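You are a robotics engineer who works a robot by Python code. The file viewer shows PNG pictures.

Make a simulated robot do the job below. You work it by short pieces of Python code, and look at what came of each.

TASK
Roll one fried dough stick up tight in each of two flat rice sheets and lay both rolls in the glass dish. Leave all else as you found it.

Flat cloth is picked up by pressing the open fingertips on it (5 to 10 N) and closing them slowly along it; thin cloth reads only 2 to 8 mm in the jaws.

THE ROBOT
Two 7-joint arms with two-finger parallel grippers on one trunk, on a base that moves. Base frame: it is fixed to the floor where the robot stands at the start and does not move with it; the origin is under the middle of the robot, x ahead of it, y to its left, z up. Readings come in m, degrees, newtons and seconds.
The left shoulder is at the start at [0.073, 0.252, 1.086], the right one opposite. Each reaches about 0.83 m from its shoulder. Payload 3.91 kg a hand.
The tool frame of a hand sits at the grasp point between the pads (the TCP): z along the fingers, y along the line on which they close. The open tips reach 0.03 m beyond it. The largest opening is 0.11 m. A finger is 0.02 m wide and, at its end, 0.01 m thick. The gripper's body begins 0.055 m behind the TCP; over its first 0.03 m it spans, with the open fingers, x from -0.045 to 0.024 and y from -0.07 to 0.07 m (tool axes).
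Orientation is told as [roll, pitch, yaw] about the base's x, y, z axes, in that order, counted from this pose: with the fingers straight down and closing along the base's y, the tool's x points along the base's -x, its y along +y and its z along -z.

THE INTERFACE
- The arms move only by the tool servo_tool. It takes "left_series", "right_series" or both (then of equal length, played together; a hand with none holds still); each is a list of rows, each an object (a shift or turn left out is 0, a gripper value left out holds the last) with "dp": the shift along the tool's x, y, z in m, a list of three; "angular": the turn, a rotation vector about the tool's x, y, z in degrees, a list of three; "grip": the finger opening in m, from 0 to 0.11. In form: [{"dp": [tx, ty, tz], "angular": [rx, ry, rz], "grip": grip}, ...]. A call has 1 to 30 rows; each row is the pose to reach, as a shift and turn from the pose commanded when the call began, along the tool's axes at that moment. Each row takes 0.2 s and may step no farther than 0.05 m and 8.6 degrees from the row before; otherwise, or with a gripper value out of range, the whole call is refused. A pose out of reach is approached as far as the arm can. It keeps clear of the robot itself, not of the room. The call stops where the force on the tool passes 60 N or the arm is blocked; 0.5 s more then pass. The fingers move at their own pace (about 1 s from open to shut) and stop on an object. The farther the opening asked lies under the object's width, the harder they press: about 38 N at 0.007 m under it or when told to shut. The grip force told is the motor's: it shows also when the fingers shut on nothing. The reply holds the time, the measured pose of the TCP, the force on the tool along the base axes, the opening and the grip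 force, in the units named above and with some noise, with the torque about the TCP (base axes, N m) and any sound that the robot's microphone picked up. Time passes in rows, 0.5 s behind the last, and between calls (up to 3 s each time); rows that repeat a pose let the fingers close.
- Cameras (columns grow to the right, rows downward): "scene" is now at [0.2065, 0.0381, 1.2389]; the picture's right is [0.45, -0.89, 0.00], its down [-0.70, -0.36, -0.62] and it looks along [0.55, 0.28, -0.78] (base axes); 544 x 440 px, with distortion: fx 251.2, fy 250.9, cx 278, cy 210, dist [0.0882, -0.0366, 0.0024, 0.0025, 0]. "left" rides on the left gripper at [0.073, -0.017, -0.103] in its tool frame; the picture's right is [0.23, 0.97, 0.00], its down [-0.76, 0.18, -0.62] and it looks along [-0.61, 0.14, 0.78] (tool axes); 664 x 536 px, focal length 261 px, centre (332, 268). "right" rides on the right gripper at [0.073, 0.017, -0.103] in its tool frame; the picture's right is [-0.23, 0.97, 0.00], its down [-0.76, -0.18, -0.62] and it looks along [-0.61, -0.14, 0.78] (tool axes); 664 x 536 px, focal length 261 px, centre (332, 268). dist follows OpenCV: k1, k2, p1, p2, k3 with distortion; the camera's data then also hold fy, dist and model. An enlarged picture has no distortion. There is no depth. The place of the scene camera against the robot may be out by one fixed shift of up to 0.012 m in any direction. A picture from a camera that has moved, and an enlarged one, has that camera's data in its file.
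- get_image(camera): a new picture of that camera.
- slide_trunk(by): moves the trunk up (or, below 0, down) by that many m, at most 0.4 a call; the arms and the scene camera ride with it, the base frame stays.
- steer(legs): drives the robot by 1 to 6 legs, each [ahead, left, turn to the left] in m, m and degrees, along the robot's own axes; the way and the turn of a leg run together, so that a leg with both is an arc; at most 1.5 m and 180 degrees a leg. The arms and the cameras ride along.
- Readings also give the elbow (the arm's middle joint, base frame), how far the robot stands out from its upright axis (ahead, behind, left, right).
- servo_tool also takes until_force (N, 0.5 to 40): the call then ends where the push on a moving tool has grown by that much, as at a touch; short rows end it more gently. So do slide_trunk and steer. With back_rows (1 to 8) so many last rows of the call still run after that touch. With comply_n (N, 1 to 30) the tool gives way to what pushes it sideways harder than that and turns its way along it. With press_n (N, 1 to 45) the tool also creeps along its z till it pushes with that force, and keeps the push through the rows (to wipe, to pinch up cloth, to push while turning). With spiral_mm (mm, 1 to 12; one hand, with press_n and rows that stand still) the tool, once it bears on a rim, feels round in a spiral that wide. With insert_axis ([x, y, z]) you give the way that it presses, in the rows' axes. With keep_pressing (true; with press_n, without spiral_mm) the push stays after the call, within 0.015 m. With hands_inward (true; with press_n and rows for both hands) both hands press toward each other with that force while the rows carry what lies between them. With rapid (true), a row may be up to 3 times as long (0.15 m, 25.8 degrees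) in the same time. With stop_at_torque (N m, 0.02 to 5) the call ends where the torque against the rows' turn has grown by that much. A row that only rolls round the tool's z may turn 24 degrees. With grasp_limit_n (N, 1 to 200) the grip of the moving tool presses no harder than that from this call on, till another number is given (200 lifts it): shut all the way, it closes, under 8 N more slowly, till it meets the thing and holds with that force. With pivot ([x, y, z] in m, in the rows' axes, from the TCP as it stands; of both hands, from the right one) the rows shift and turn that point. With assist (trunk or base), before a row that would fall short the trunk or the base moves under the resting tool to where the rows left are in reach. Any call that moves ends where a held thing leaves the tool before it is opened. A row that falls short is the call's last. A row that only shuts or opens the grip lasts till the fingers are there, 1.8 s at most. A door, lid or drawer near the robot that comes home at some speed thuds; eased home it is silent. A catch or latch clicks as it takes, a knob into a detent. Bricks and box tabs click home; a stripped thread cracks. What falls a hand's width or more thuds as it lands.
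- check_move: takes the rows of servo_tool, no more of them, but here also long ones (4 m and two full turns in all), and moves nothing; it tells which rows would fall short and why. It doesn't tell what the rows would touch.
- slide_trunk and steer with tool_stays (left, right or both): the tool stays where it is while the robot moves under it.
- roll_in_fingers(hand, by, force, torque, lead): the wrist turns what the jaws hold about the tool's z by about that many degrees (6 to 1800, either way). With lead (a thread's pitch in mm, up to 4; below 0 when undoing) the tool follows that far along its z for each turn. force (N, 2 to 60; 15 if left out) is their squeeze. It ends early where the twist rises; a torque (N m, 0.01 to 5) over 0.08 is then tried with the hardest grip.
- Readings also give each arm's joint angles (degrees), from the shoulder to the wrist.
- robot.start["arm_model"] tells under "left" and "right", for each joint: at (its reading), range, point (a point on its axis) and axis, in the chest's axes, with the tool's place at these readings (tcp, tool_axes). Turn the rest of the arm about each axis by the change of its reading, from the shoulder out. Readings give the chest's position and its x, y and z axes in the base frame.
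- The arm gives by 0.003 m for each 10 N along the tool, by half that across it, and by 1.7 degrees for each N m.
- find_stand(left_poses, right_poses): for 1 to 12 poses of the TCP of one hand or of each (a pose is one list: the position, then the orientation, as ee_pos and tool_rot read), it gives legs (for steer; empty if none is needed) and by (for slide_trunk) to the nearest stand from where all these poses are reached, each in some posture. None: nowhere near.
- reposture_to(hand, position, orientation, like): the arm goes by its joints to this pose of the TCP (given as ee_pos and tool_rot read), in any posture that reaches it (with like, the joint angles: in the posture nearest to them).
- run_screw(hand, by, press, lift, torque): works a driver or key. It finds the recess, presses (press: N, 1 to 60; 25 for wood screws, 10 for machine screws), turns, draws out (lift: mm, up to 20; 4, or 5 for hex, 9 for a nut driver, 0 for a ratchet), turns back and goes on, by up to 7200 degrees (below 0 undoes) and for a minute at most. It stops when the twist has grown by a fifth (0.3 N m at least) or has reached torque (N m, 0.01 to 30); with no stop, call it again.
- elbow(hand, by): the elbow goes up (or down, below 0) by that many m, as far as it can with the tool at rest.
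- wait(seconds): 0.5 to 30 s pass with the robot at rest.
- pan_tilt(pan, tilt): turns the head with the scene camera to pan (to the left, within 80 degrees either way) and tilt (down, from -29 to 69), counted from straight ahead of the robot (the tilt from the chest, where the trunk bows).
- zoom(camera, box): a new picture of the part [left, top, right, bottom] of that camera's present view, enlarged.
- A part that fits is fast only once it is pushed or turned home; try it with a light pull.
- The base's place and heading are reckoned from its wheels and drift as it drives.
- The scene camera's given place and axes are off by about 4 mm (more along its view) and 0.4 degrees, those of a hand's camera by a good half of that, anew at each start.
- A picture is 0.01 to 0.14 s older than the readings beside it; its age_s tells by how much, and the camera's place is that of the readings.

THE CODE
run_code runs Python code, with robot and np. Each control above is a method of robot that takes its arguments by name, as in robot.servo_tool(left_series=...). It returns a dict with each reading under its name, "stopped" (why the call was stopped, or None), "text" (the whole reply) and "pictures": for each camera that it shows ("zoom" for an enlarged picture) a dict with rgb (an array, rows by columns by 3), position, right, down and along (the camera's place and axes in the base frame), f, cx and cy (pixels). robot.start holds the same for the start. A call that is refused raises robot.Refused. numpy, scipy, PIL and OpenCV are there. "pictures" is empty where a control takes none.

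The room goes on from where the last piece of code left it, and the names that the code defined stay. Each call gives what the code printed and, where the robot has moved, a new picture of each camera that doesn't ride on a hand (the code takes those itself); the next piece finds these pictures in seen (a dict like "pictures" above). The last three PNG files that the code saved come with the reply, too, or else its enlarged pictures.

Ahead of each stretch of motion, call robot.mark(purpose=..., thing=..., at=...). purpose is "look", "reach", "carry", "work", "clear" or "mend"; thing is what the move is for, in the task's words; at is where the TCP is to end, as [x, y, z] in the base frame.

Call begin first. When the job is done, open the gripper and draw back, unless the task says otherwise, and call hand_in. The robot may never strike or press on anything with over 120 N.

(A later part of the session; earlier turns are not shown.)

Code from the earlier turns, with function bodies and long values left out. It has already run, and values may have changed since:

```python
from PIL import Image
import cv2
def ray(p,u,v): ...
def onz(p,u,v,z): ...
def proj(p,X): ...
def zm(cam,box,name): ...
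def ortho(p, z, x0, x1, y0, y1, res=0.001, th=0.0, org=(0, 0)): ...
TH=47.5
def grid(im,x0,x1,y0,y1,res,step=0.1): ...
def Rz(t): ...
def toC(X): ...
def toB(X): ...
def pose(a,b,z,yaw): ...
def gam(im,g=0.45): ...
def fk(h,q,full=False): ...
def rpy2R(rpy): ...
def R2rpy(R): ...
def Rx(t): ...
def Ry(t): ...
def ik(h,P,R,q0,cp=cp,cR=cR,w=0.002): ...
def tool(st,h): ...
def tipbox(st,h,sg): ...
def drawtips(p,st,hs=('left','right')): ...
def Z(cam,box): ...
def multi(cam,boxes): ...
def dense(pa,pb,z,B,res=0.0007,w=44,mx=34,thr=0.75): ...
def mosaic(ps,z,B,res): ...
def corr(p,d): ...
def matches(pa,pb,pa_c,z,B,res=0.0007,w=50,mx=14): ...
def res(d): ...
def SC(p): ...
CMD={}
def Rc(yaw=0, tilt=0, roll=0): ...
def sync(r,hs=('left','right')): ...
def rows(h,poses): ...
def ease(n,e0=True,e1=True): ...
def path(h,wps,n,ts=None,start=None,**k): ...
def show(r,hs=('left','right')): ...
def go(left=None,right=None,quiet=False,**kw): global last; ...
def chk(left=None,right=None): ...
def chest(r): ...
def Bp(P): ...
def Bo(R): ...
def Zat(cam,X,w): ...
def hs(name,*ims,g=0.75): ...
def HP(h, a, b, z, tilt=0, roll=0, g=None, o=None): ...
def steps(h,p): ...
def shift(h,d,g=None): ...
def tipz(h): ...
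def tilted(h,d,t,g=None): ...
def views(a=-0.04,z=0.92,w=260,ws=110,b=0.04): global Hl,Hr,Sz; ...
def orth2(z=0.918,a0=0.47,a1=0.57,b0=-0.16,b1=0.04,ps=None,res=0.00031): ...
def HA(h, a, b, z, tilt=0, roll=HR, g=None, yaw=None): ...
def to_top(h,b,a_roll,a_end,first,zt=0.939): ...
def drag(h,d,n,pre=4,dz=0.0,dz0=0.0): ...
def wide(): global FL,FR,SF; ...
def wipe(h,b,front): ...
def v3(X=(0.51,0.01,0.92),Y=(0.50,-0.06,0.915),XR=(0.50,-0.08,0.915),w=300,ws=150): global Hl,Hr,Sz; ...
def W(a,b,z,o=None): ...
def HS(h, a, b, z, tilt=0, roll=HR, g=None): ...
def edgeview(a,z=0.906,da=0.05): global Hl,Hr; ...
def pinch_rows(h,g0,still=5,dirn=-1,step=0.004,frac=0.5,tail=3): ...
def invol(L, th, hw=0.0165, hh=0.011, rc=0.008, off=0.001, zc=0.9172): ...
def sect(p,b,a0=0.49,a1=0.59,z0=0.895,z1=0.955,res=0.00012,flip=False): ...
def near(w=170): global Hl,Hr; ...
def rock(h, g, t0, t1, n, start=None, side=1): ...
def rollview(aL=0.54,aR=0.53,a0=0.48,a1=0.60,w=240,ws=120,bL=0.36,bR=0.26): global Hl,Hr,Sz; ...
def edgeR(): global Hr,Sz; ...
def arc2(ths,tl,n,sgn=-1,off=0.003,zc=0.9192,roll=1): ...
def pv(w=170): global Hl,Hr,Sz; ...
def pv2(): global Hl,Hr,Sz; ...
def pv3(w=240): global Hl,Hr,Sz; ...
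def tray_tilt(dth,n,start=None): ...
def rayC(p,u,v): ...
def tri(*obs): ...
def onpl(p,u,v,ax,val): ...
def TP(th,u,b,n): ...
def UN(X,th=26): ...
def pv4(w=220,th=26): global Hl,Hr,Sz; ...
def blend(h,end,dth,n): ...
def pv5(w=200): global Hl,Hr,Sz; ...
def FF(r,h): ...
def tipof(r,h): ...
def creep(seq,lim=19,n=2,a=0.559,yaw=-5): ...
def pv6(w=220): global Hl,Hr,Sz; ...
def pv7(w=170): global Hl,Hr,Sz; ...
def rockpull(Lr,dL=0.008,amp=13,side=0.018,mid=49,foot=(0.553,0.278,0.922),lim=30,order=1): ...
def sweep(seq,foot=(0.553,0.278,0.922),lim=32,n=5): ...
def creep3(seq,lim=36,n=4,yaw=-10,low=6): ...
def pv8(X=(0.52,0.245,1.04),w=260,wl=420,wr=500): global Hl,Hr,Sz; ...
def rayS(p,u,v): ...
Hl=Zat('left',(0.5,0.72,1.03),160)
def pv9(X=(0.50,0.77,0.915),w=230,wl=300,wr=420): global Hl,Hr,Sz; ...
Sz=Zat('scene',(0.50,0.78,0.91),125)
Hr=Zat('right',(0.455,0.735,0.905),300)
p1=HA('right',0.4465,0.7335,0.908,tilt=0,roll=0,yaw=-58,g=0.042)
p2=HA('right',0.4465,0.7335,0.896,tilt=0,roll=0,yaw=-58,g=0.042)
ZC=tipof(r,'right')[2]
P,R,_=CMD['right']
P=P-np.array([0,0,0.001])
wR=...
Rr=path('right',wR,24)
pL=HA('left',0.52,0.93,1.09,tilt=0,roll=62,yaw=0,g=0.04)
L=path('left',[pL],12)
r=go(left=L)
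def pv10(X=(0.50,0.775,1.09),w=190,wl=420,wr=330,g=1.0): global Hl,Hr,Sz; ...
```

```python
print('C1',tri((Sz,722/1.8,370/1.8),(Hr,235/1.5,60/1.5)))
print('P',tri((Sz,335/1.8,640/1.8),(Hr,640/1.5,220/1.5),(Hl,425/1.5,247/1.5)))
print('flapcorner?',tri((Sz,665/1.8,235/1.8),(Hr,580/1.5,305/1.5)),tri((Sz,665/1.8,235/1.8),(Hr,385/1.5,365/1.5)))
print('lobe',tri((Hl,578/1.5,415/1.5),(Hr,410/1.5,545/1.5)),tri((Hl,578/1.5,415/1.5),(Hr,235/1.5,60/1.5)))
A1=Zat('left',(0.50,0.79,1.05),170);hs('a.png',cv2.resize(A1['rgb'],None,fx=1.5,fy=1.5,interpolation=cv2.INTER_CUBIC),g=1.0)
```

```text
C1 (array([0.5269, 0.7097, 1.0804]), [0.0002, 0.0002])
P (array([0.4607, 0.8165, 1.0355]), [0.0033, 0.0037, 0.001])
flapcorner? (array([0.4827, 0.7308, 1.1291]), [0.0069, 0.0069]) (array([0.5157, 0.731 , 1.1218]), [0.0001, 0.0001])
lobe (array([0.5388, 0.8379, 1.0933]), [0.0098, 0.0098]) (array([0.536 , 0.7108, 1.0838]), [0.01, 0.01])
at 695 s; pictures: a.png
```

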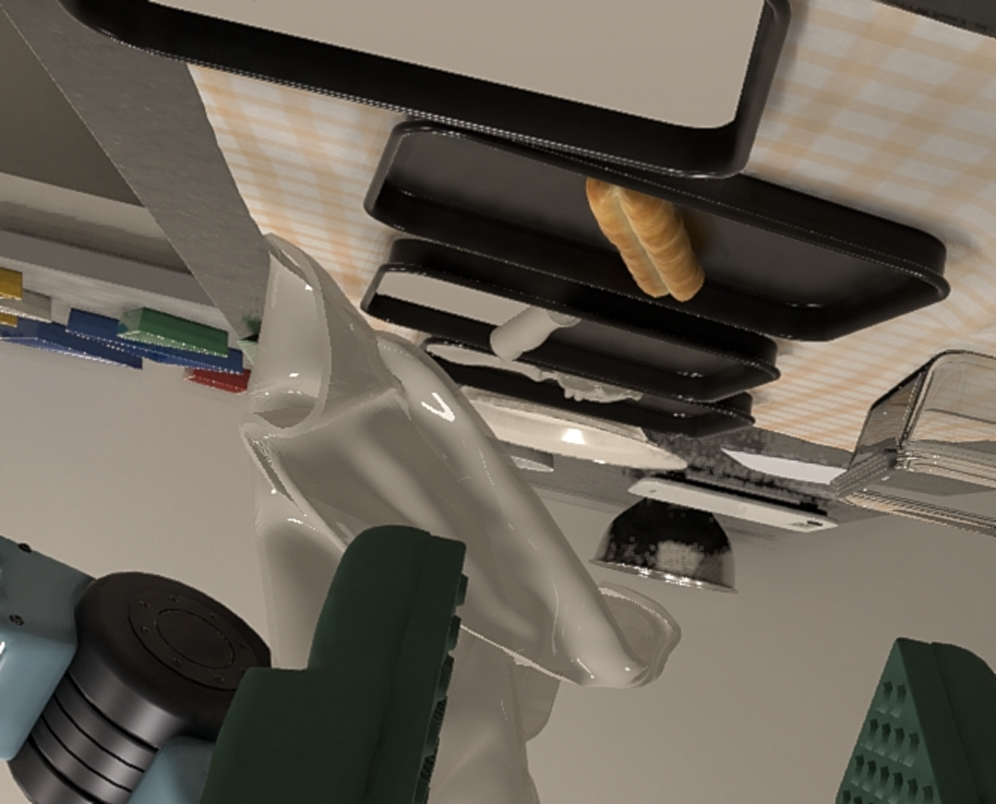

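```python
print('T1',tri((Sz,722/1.8,370/1.8),(Hr,235/1.5,60/1.5),(A1,672/1.5,630/1.5)))
for uv in [(410,545),(440,600),(445,730),(440,480)]:
    print(uv,tri((A1,640/1.5,680/1.5),(Hr,uv[0]/1.5,uv[1]/1.5)))
for b in (0.78,0.80,0.82): print(np.round(onpl(A1,640/1.5,680/1.5,1,b),4),np.round(onpl(A1,470/1.5,632/1.5,1,b),4),np.round(onpl(A1,400/1.5,345/1.5,1,b),4))
def mark_pts(p,pts,sc=1.5):
    im=cv2.resize(p['rgb'],None,fx=sc,fy=sc,interpolation=cv2.INTER_CUBIC).copy()
    for i,X in enumerate(pts):
        u,v=proj(p,toB(X))[0];cv2.circle(im,(int(u*sc),int(v*sc)),4,(255,0,0),-1);cv2.putText(im,str(i),(int(u*sc)+5,int(v*sc)-5),0,0.6,(255,255,0),2)
    return im
pts=[onpl(A1,640/1.5,680/1.5,1,b) for b in (0.74,0.76,0.78,0.80,0.82,0.84)]
hs('a.png',mark_pts(Hr,pts,1.2),mark_pts(Sz,pts,1.45),g=1)
```

```text
T1 (array([0.5375, 0.7111, 1.0778]), [0.0038, 0.0096, 0.0116])
(410, 545) (array([0.5375, 0.8306, 1.0977]), [0.0089, 0.0089])
(440, 600) (array([0.5366, 0.8638, 1.0999]), [0.0127, 0.0127])
(445, 730) (array([0.5416, 0.8913, 1.1191]), [0.0331, 0.0331])
(440, 480) (array([0.5305, 0.8206, 1.0918]), [0.0012, 0.0012])
[0.5359 0.78   1.0933] [0.5019 0.78   1.0908] [0.4801 0.78   1.0421]
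[0.5338 0.8    1.0928] [0.502  0.8    1.0905] [0.4817 0.8    1.0452]
[0.5316 0.82   1.0924] [0.5021 0.82   1.0903] [0.4832 0.82   1.0482]
at 695 s; pictures: a.png
```

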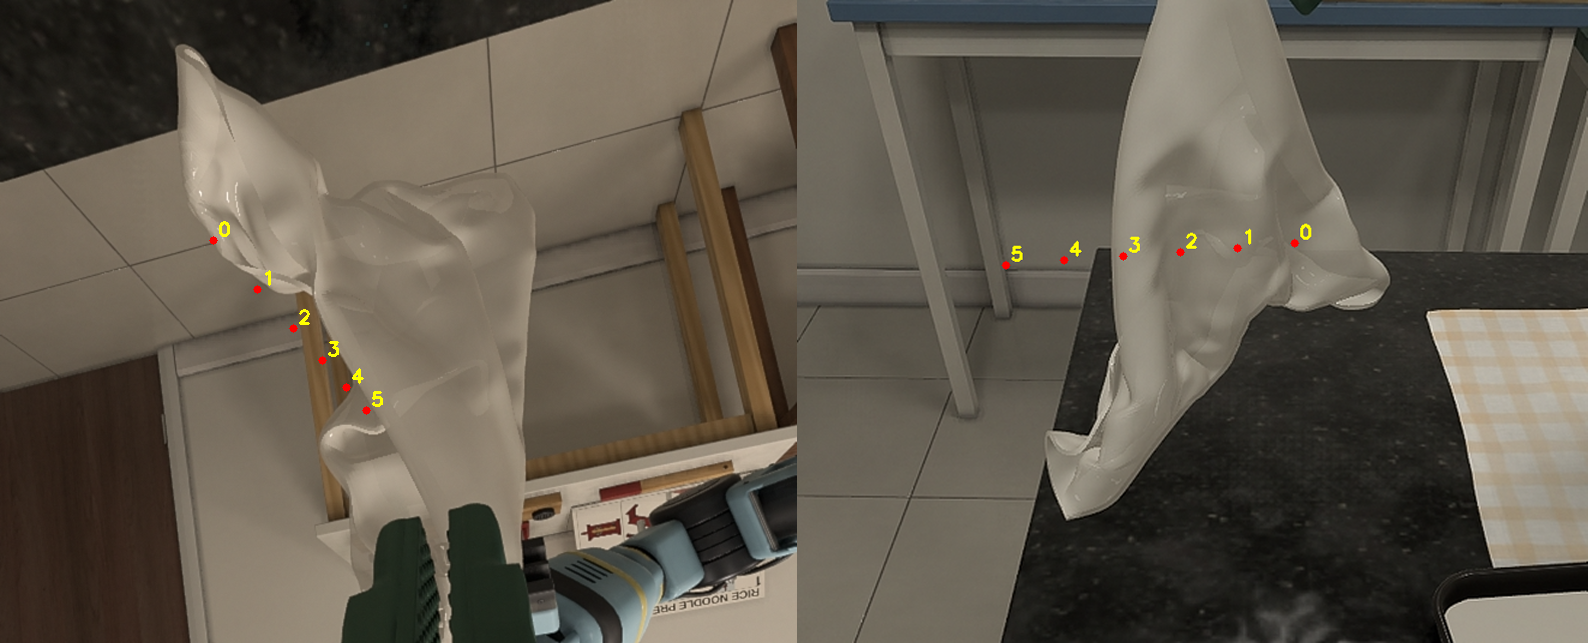

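```python
wR=[HA('right',0.50,0.768,1.06,tilt=0,roll=38,yaw=-8),HA('right',0.49,0.735,0.965,tilt=0,roll=20,yaw=-16),HA('right',0.478,0.70,0.910,tilt=0,roll=10,yaw=-20)]
wL=[HA('left',0.52,0.93,1.04,tilt=0,roll=35,yaw=0,g=0.04),HA('left',0.52,0.85,0.975,tilt=0,roll=12,yaw=0,g=0.04)]
Rr=path('right',wR,24);L=path('left',wL,24,ts=[0,14,24]);print(steps('right',Rr),steps('left',L));chk(left=L,right=Rr)
robot.mark(purpose='mend',thing='rice sheet, to spread it again',at=Bp(Rr[-1][0]))
r=go(left=L,right=Rr)
def pv11(X=(0.49,0.78,0.91),w=170,wl=420,wr=330,g=1.2,box=None):
    global Hl,Hr,Sz
    Hr=Zat('right',X,wr);Hl=Zat('left',X,wl);Sz=Zat('scene',X,w)
    hs('a.png',Hl,Hr,g=g)
    hs('b.png',cv2.resize(Sz['rgb'],None,fx=1.8,fy=1.8,interpolation=cv2.INTER_CUBIC),g=g)
    B2=box or (X[0]-0.09,X[0]+0.09,X[1]-0.11,X[1]+0.11);res=(B2[3]-B2[2])/660
    Image.fromarray(np.hstack([grid(gam(ortho(p,0.905,*B2,res,TH),g),*B2,res,0.02) for p in (Hl,Sz)])).save('o.png')
pv11()
```

```text
(np.float64(0.01619145081342698), np.float64(3.7886568534727267)) (np.float64(0.01600716539023267), np.float64(3.15628753136616))
every row is in reach
t 700.4 stopped: None ["left joints allow a turn about the tool's z of: [150.0, -200.0]", "right joints allow a turn about the tool's z of: [160.0, -180.0]", 'stops so far: 1, the hardest at 82 N']
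  left P [0.5211 0.8543 1.0061] tip [0.5212 0.8479 0.9768] z [ 0.0031 -0.2147 -0.9767] F [0.5 0.3 0.5] T [-0.01  0.    0.04] gap 0.0398 0.1 q [128.  29. -82.  95. 102. -89. -22.]
  right P [0.4754 0.6941 0.9389] tip [0.4773 0.6991 0.9094] z [ 0.0644  0.1668 -0.9839] F [ 0.5  1.  -1. ] T [ 0.06 -0.01  0.  ] gap 0.0049 14.8 q [124.  33. -88. 111.  92. -82.   8.]
at 700 s; pictures: scene, a.png, b.png, o.png
```

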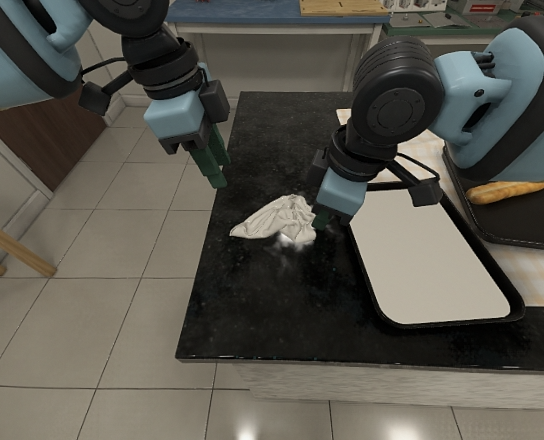

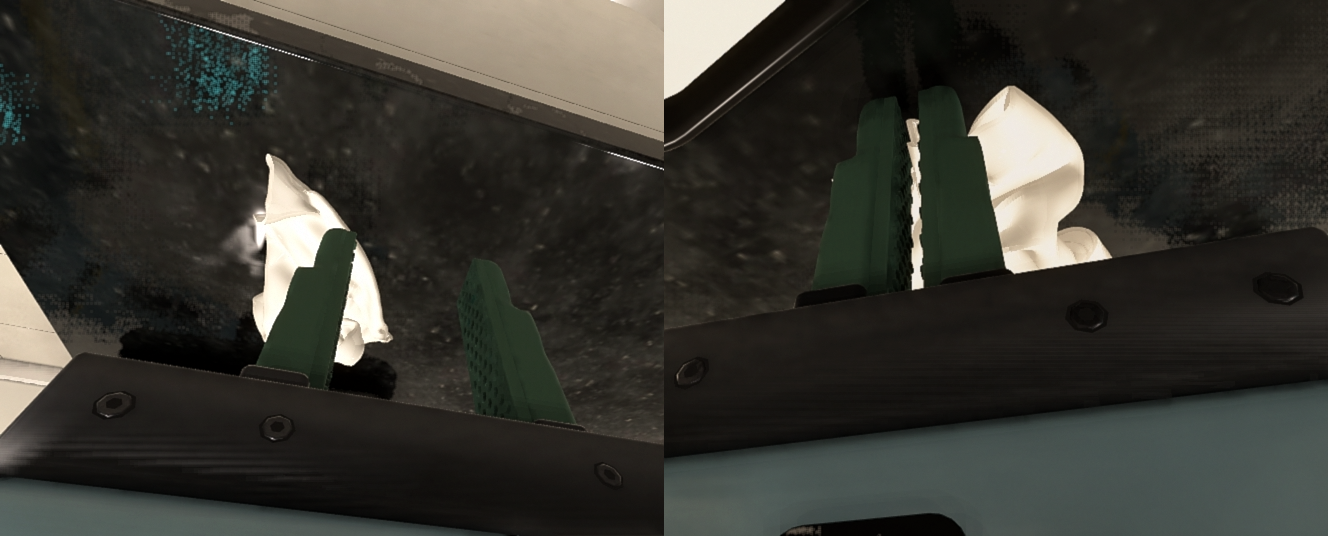

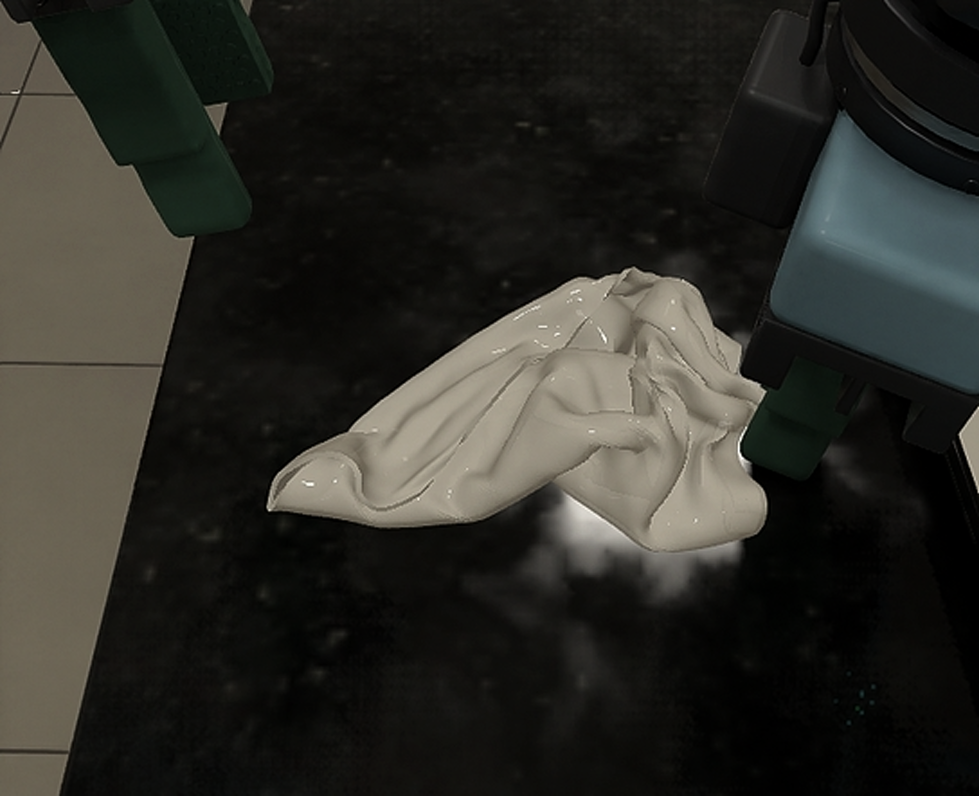

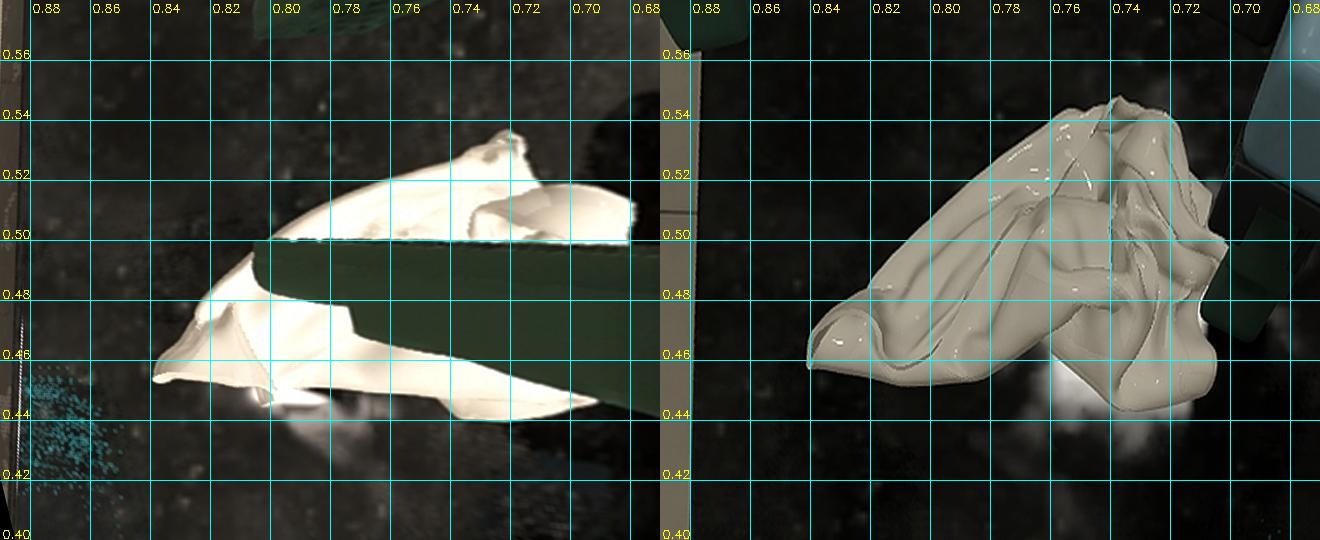

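```python
pR=HA('right',0.474,0.696,0.914,tilt=-5,roll=26,yaw=-12)
pL=HA('left',0.533,0.752,0.94,tilt=0,roll=18,yaw=-5,g=0.034)
Rr=path('right',[pR],9);L=path('left',[pL],9);print(steps('left',L));chk(left=L,right=Rr)
robot.mark(purpose='mend',thing='corner of the rice sheet',at=Bp(L[-1][0]))
r=go(left=L,right=Rr)
pv11(X=(0.515,0.745,0.91),w=100,wl=200,wr=300,box=(0.46,0.57,0.68,0.81))
```

```text
(np.float64(0.01569768997021735), np.float64(1.1963363592615535))
every row is in reach
t 702.8 stopped: None ["left joints allow a turn about the tool's z of: [140.0, -200.0]", "right joints allow a turn about the tool's z of: [170.0, -170.0]", 'stops so far: 1, the hardest at 82 N']
  left P [0.5367 0.7602 0.9699] tip [0.536  0.7509 0.9414] z [-0.025  -0.3113 -0.95  ] F [-0.4 -0.4  0.8] T [-0.01  0.01 -0.03] gap 0.0337 0.1 q [122.  16. -82.  84.  98. -82. -26.]
  right P [0.4689 0.6829 0.9387] tip [0.474  0.6953 0.9119] z [ 0.1726  0.416  -0.8928] F [-0.  -0.3  0.4] T [0.01 0.01 0.02] gap 0.0049 14.6 q [118.  44. -84. 120.  86. -68.  -2.]
at 703 s; pictures: scene, a.png, b.png, o.png
```

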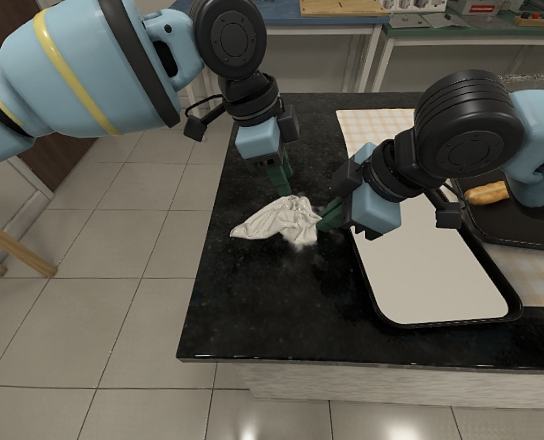

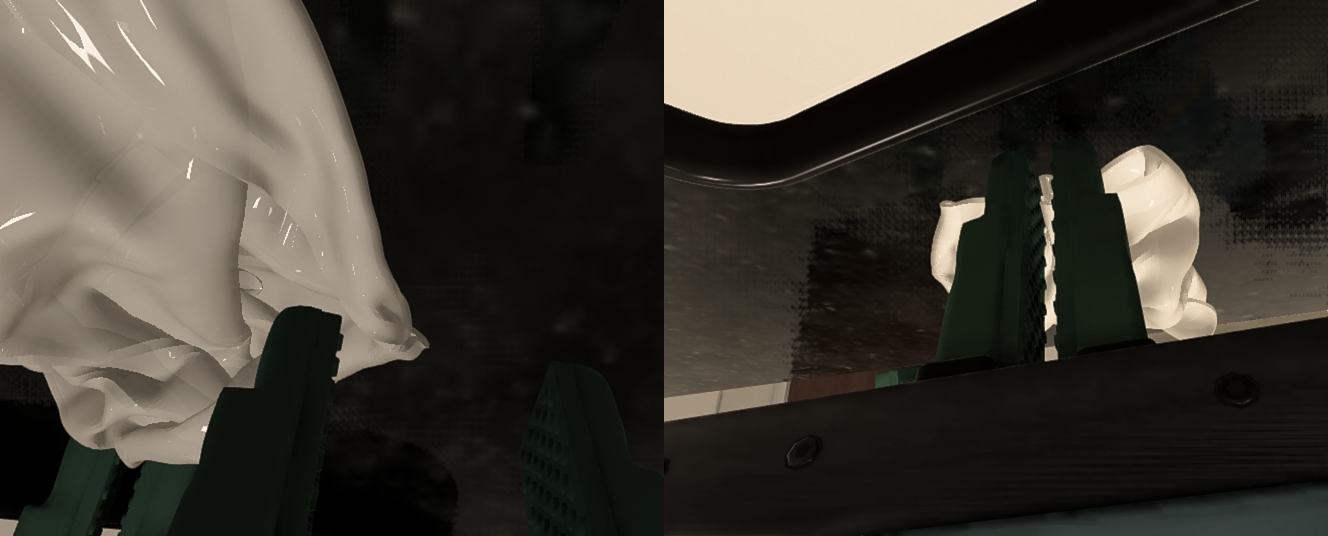

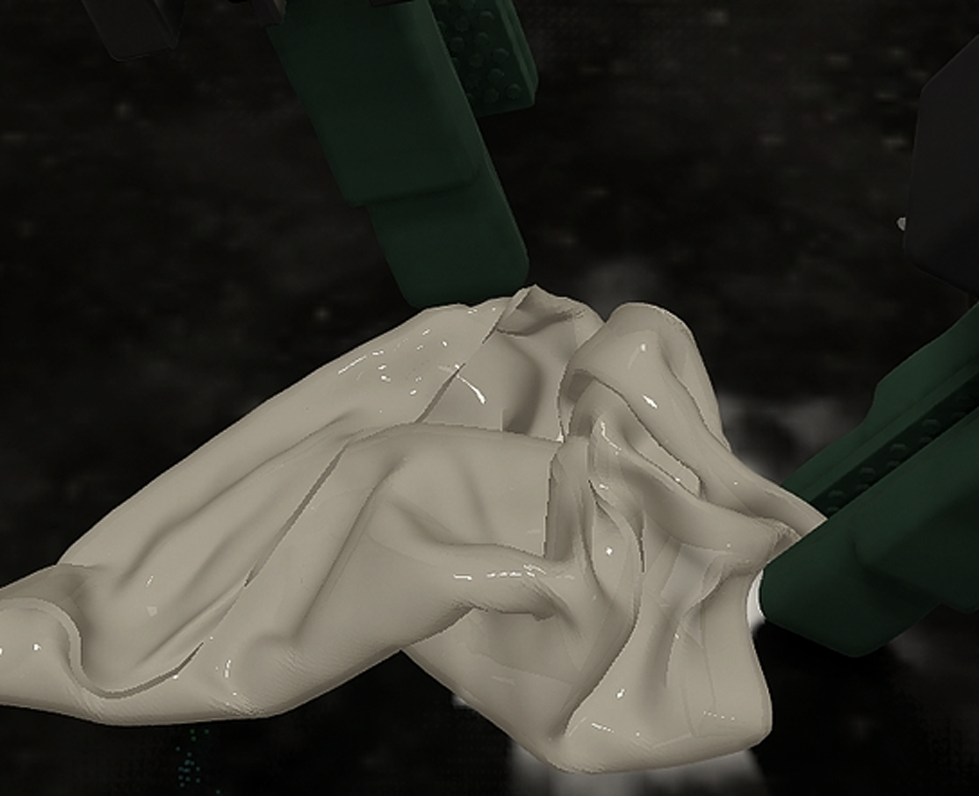

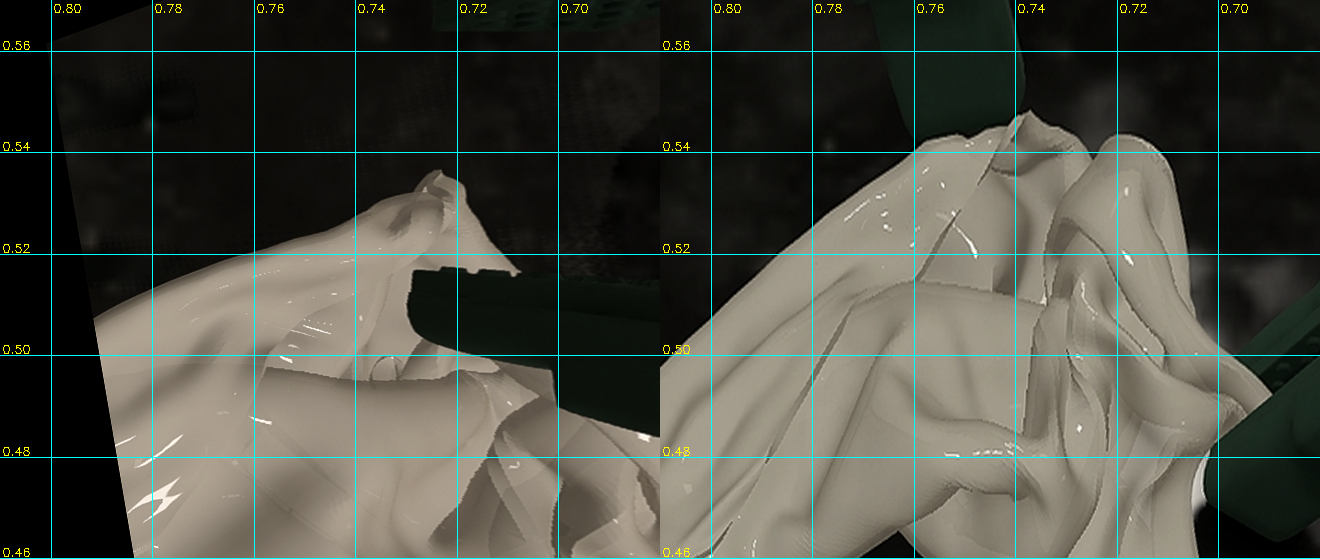

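```python
p1=HA('left',0.531,0.745,0.925,tilt=0,roll=16,yaw=-5,g=0.024)
p2=HA('left',0.531,0.742,0.9065,tilt=0,roll=16,yaw=-5,g=0.024)
L=path('left',[p1,p2],7);chk(left=L)
robot.mark(purpose='mend',thing='corner of the rice sheet',at=Bp(L[-1][0]))
r=go(left=L,until_force=3)
P,R,_=CMD['left']
r=go(left=[(P,R,g) for g in (0.016,0.008,0.0,0.0,0.0)],grasp_limit_n=15)
pv11(X=(0.515,0.745,0.91),w=100,wl=200,wr=300,box=(0.46,0.57,0.68,0.81))
```

```text
every row is in reach
t 705.0 stopped: None ["left joints allow a turn about the tool's z of: [140.0, -200.0]", 'stops so far: 1, the hardest at 82 N']
  left P [0.5324 0.7491 0.936 ] tip [0.5319 0.7407 0.9072] z [-0.0172 -0.2785 -0.9603] F [-0.5 -0.   0.6] T [-0.04 -0.02  0.01] gap 0.024 0.0 q [120.  14. -85.  84.  96. -80. -25.]
t 711.3 stopped: None ["left joints allow a turn about the tool's z of: [140.0, -200.0]", 'stops so far: 1, the hardest at 82 N']
  left P [0.5322 0.749  0.9364] tip [0.5317 0.7406 0.9076] z [-0.0173 -0.2802 -0.9598] F [0.4 0.3 1.3] T [ 0.02 -0.01 -0.02] gap 0.002 16.7 q [120.  14. -85.  84.  96. -80. -25.]
at 711 s; pictures: scene, a.png, b.png, o.png
```

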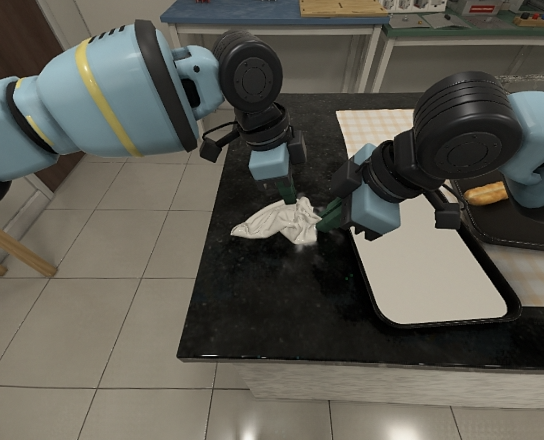

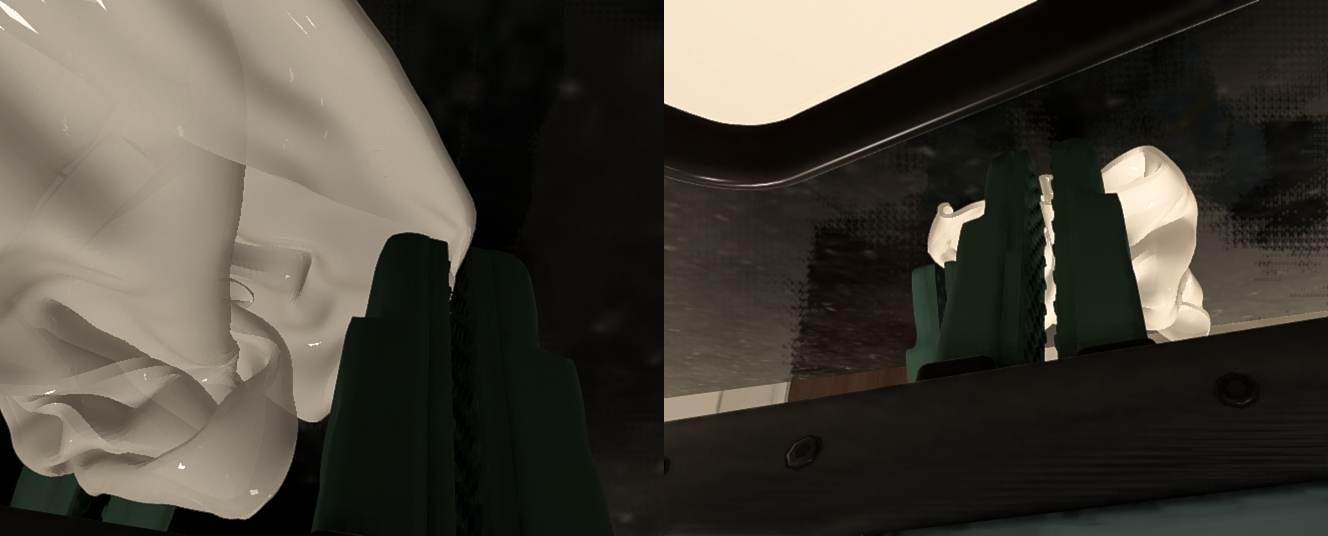

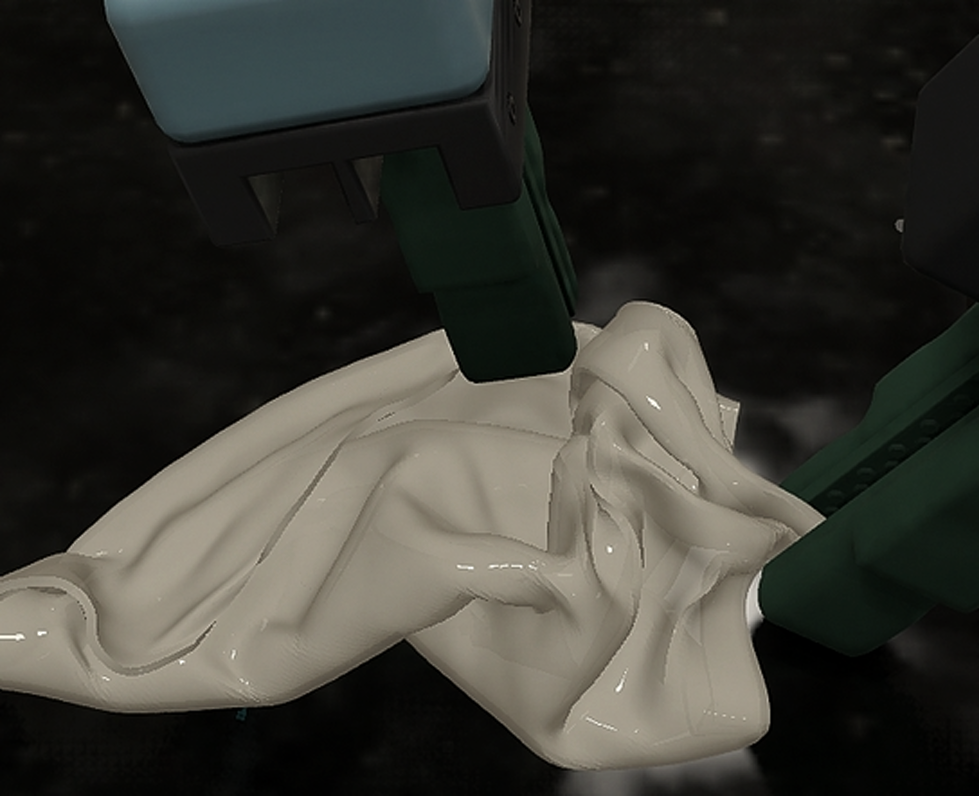

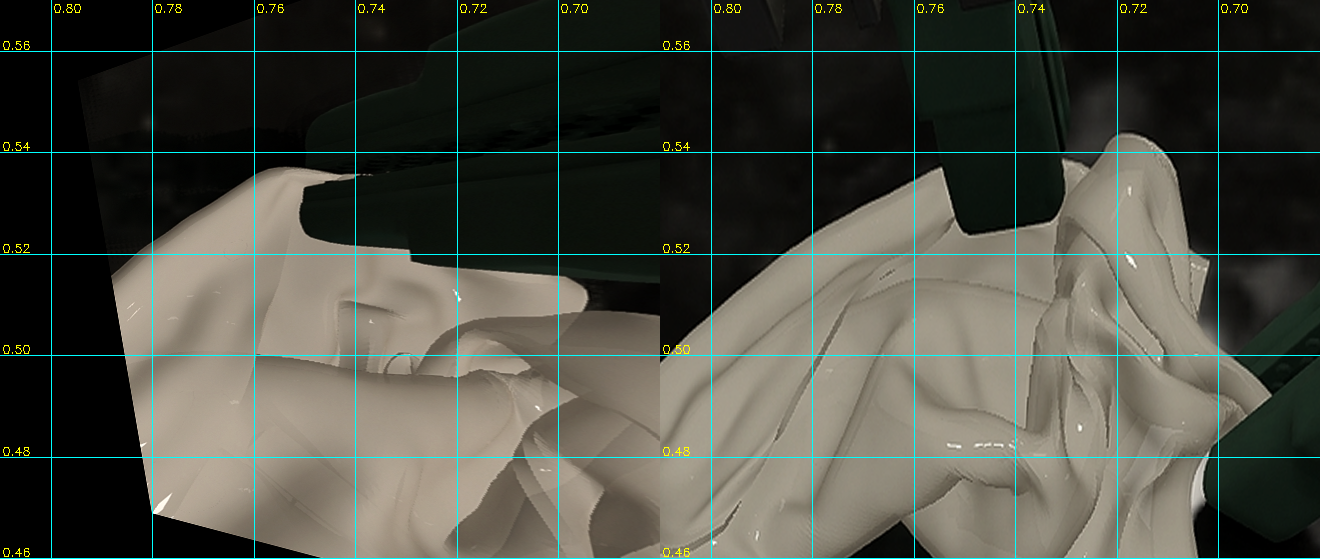

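```python
wL=[HA('left',0.525,0.77,0.96,tilt=0,roll=20,yaw=-3),HA('left',0.50,0.825,1.10,tilt=0,roll=35,yaw=0)]
wR=[HA('right',0.482,0.695,0.96,tilt=-3,roll=28,yaw=-8),HA('right',0.50,0.705,1.10,tilt=0,roll=35,yaw=0)]
L=path('left',wL,16);Rr=path('right',wR,16);print(steps('left',L),steps('right',Rr));chk(left=L,right=Rr)
robot.mark(purpose='mend',thing='rice sheet, to spread it again',at=Bp(L[-1][0]))
r=go(left=L,right=Rr)
def apart(d,f=3,n=12):
    L=path('left',[shift('left',(0,d/2,0))],n);Rr=path('right',[shift('right',(0,-d/2,0))],n)
    r=go(left=L,right=Rr,until_force=f,quiet=True)
    tl,tr=tipof(r,'left'),tipof(r,'right')
    print(r['time'],r['stopped'],tl,tr,'dist',round(float(np.linalg.norm(tl-tr)),4),FF(r,'left'),FF(r,'right'),r['left_finger_gap'],r['right_finger_gap'])
    return r
r=apart(0.10)
pv10(X=(0.50,0.765,1.04),w=280,wl=500,wr=500)
```

```text
(np.float64(0.01840384016570247), np.float64(1.943024234586246)) (np.float64(0.016107931896947657), np.float64(1.5715571010910039))
every row is in reach
t 715.0 stopped: None ["left joints allow a turn about the tool's z of: [150.0, -220.0]", "right joints allow a turn about the tool's z of: [220.0, -150.0]", 'stops so far: 1, the hardest at 82 N']
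  left P [0.5012 0.841  1.1243] tip [0.5012 0.8238 1.0998] z [ 0.0025 -0.575  -0.8181] F [-0.9 -0.5 -0.3] T [-0.01  0.01 -0.01] gap 0.0021 16.0 q [128.  34. -67.  96. 113. -83. -22.]
  right P [0.4988 0.6859 1.1219] tip [0.4991 0.7031 1.0974] z [ 0.0117  0.5749 -0.8181] F [ 0.2  0.3 -0.5] T [-0.   -0.03  0.  ] gap 0.0047 14.1 q [130.  38. -70.  98. 116. -82. -24.]
718.0 stopped in row 10 (left hand): the force on the tool changed by as much as was asked; the commanded pose now lies on the row's line, as far along as the tool got [0.5    0.8597 1.1008] [0.498  0.6661 1.0991] dist 0.1936 [ 0.  -2.1  0.3] [-0.3  2.1 -0.1] 0.0021 0.0046
at 719 s; pictures: scene, a.png, b.png, c.png
```

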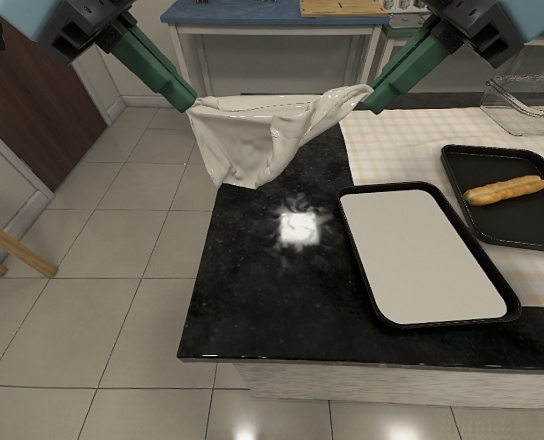

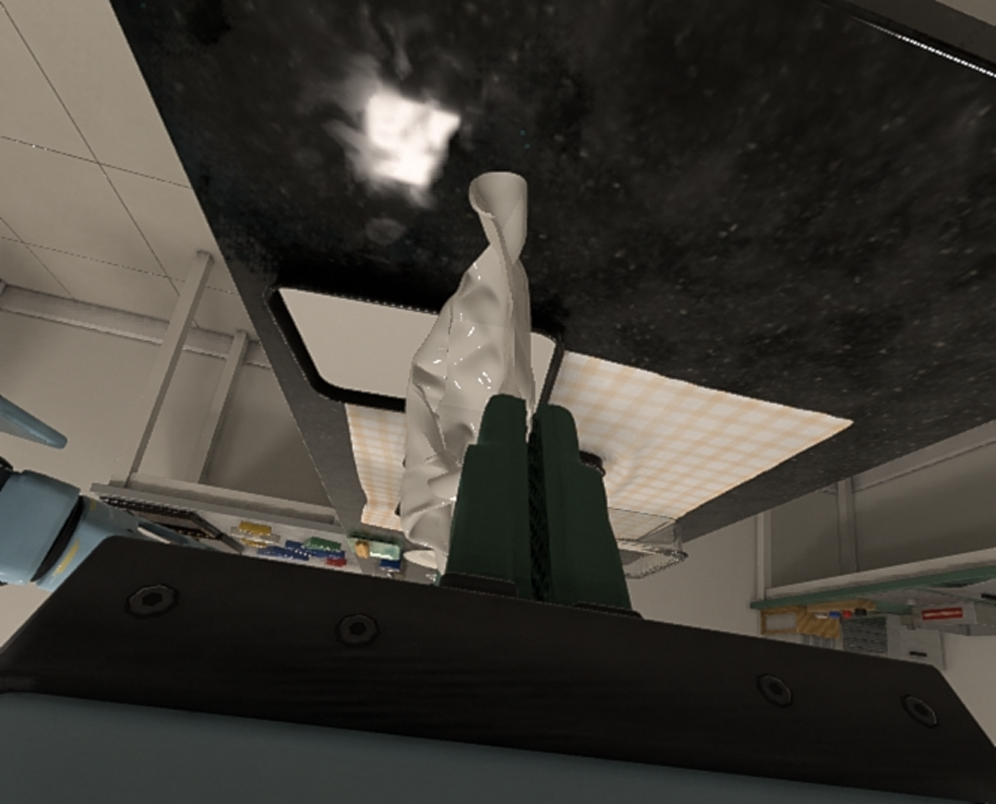

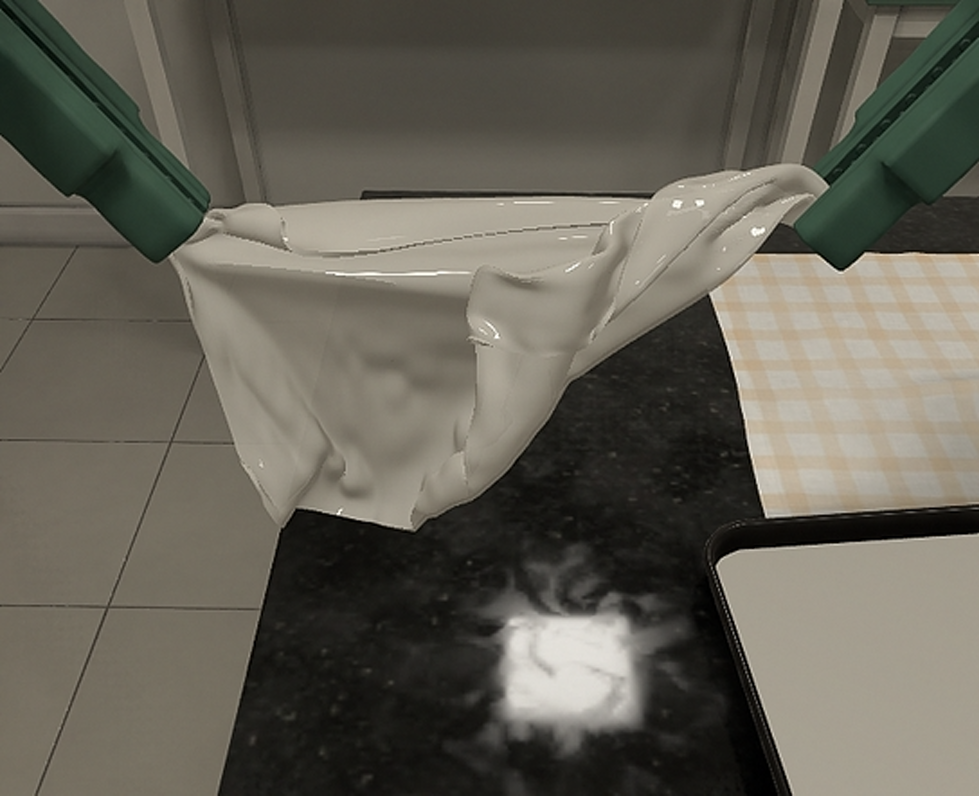

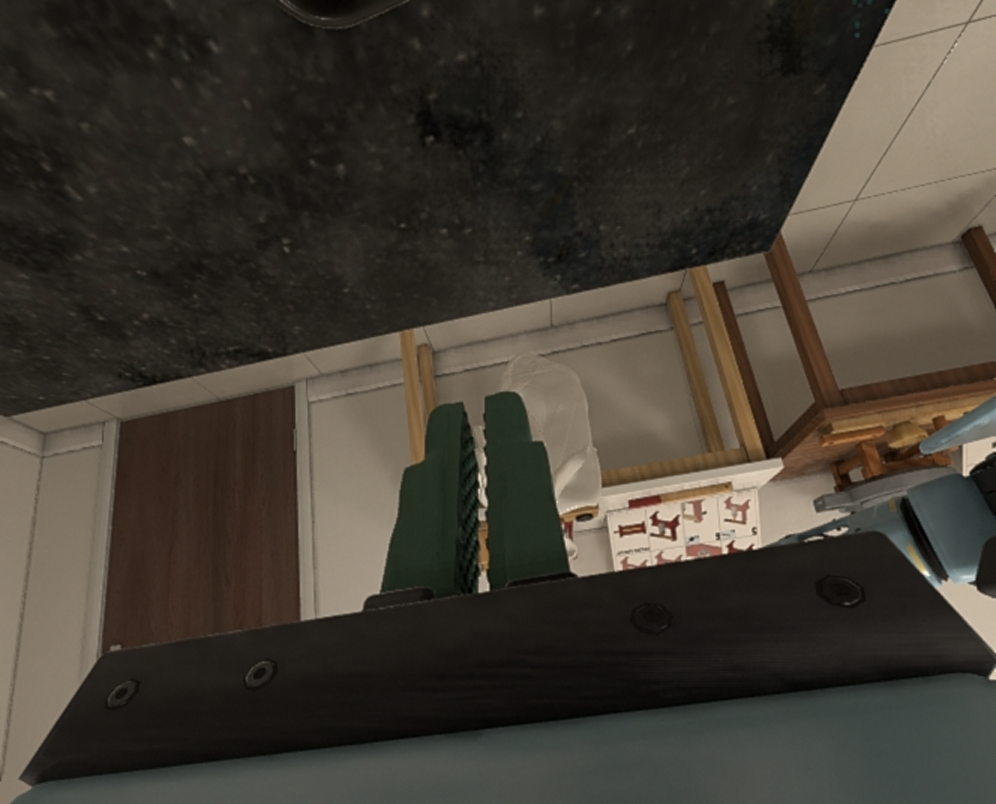

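```python
wL=[HA('left',0.505,0.860,1.03,tilt=0,roll=30,yaw=-10),HA('left',0.555,0.860,0.965,tilt=8,roll=22,yaw=-12),HA('left',0.615,0.858,0.911,tilt=8,roll=15,yaw=-12)]
wR=[HA('right',0.44,0.681,1.03,tilt=0,roll=30,yaw=-15),HA('right',0.48,0.686,0.965,tilt=0,roll=22,yaw=-20),HA('right',0.535,0.688,0.912,tilt=0,roll=15,yaw=-20)]
L=path('left',wL,22,ts=[0,8,15,22]);Rr=path('right',wR,22,ts=[0,8,15,22]);print(steps('left',L),steps('right',Rr));chk(left=L,right=Rr)
print([round(float(np.linalg.norm(l[0]+0.03*l[1][:,2]-q[0]-0.03*q[1][:,2])),3) for l,q in zip(L,Rr)])
robot.mark(purpose='mend',thing='rice sheet, to spread it again',at=Bp(L[-1][0]))
r=go(left=L,right=Rr)
pv11(X=(0.54,0.775,0.91),w=170,wl=420,wr=420)
```

```text
(np.float64(0.018171208020554067), np.float64(2.707593306524232)) (np.float64(0.01632802407157643), np.float64(2.6742671935111373))
every row is in reach
[0.193, 0.193, 0.192, 0.191, 0.191, 0.191, 0.191, 0.191, 0.19, 0.19, 0.189, 0.189, 0.189, 0.189, 0.189, 0.189, 0.189, 0.188, 0.188, 0.188, 0.188, 0.188]
t 723.7 stopped: None ["left joints allow a turn about the tool's z of: [110.0, -230.0]", "right joints allow a turn about the tool's z of: [170.0, -160.0]", 'stops so far: 1, the hardest at 82 N']
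  left P [0.6204 0.8653 0.9397] tip [0.6148 0.8585 0.911 ] z [-0.1875 -0.2248 -0.9562] F [-0.1 -1.8 -0.1] T [-0.03  0.04  0.02] gap 0.0021 16.5 q [118.  15. -80.  56. 100. -96. -58.]
  right P [0.5304 0.6802 0.9402] tip [0.5331 0.6876 0.9112] z [ 0.0892  0.2466 -0.965 ] F [ 0.6  1.4 -0.2] T [ 0.04 -0.02  0.01] gap 0.0044 13.6 q [122.  34. -87. 101.  93. -78.  -3.]
at 724 s; pictures: scene, a.png, b.png, o.png
```

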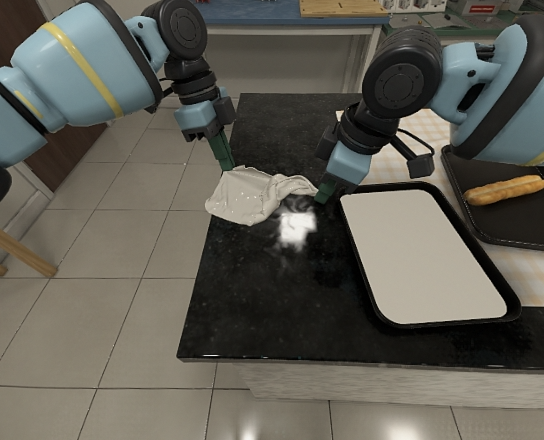

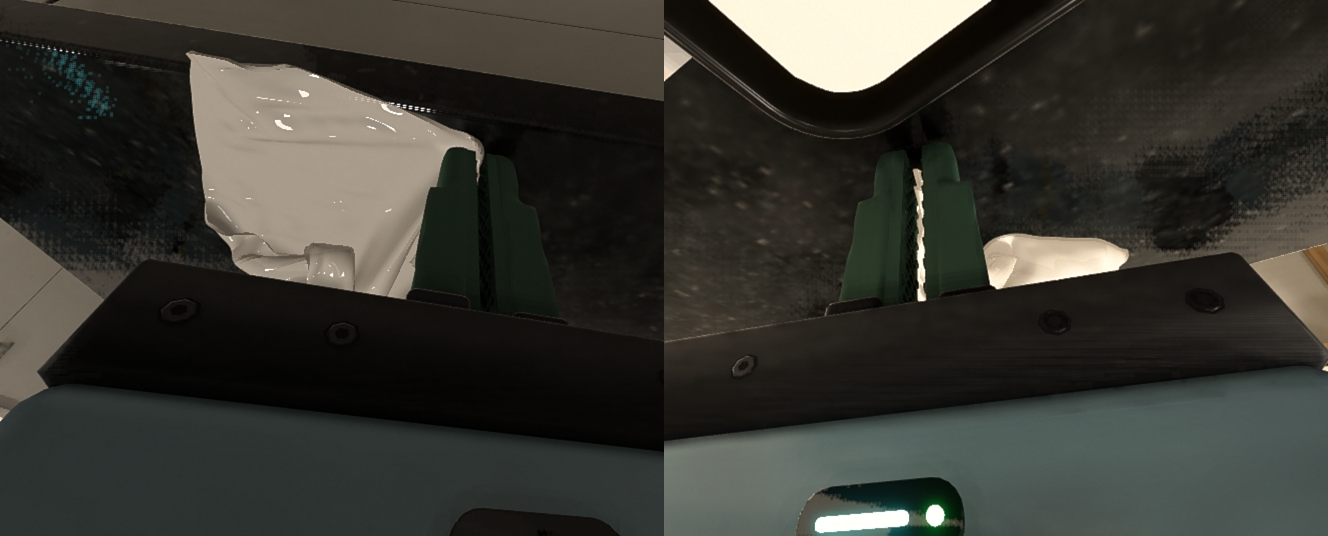

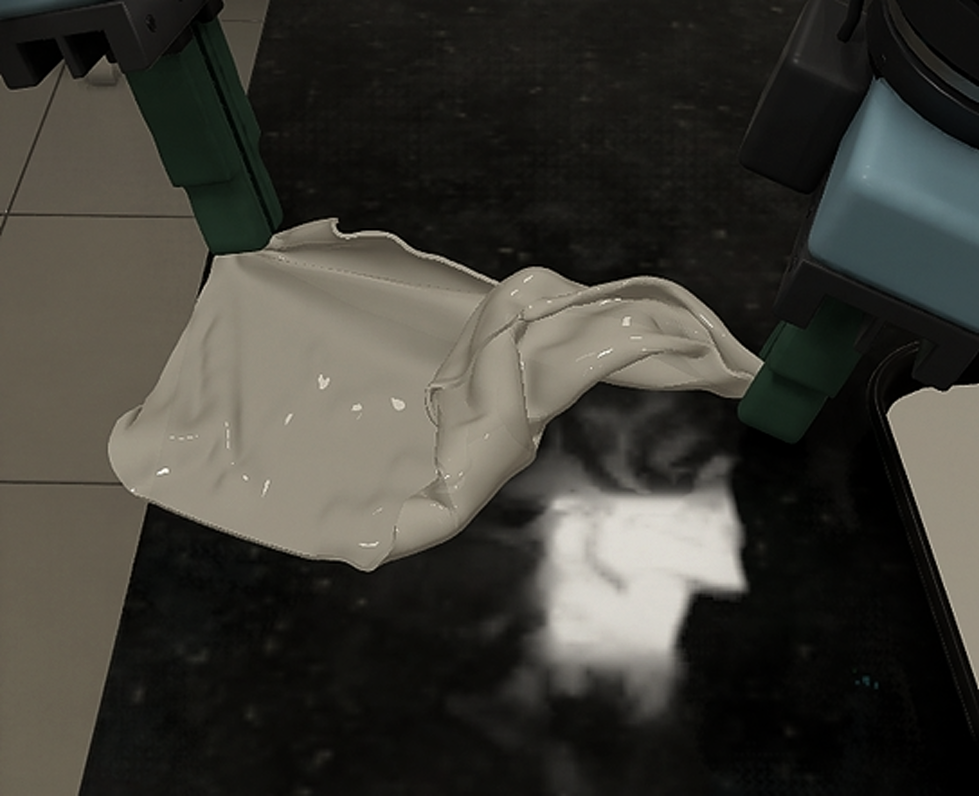

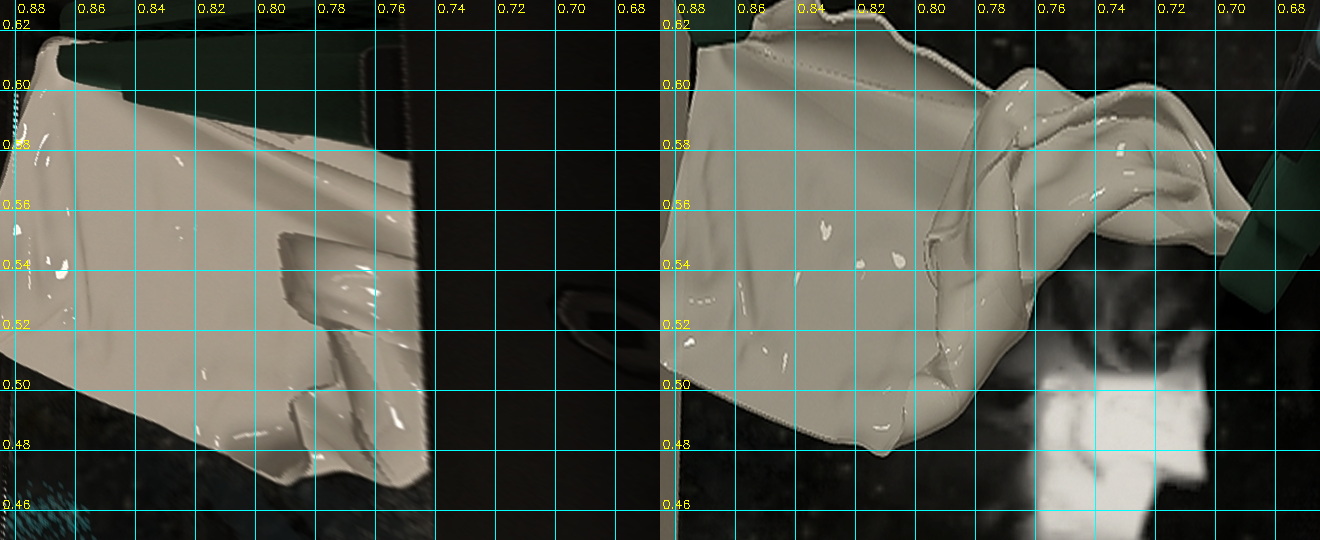

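```python
A1=Zat('left',(0.50,0.86,0.903),150);A2=Zat('scene',(0.505,0.85,0.903),60)
hs('a.png',A1,A2,g=1.3)
A3=Zat('scene',(0.555,0.76,0.915),75)
hs('b.png',cv2.resize(A3['rgb'],None,fx=2,fy=2,interpolation=cv2.INTER_CUBIC),g=1.3)
A4=Zat('scene',(0.59,0.835,0.91),55);A5=Zat('left',(0.57,0.86,0.903),170)
hs('c.png',A4,A5,g=1.3)
```

```text
at 724 s; pictures: a.png, b.png, c.png
```

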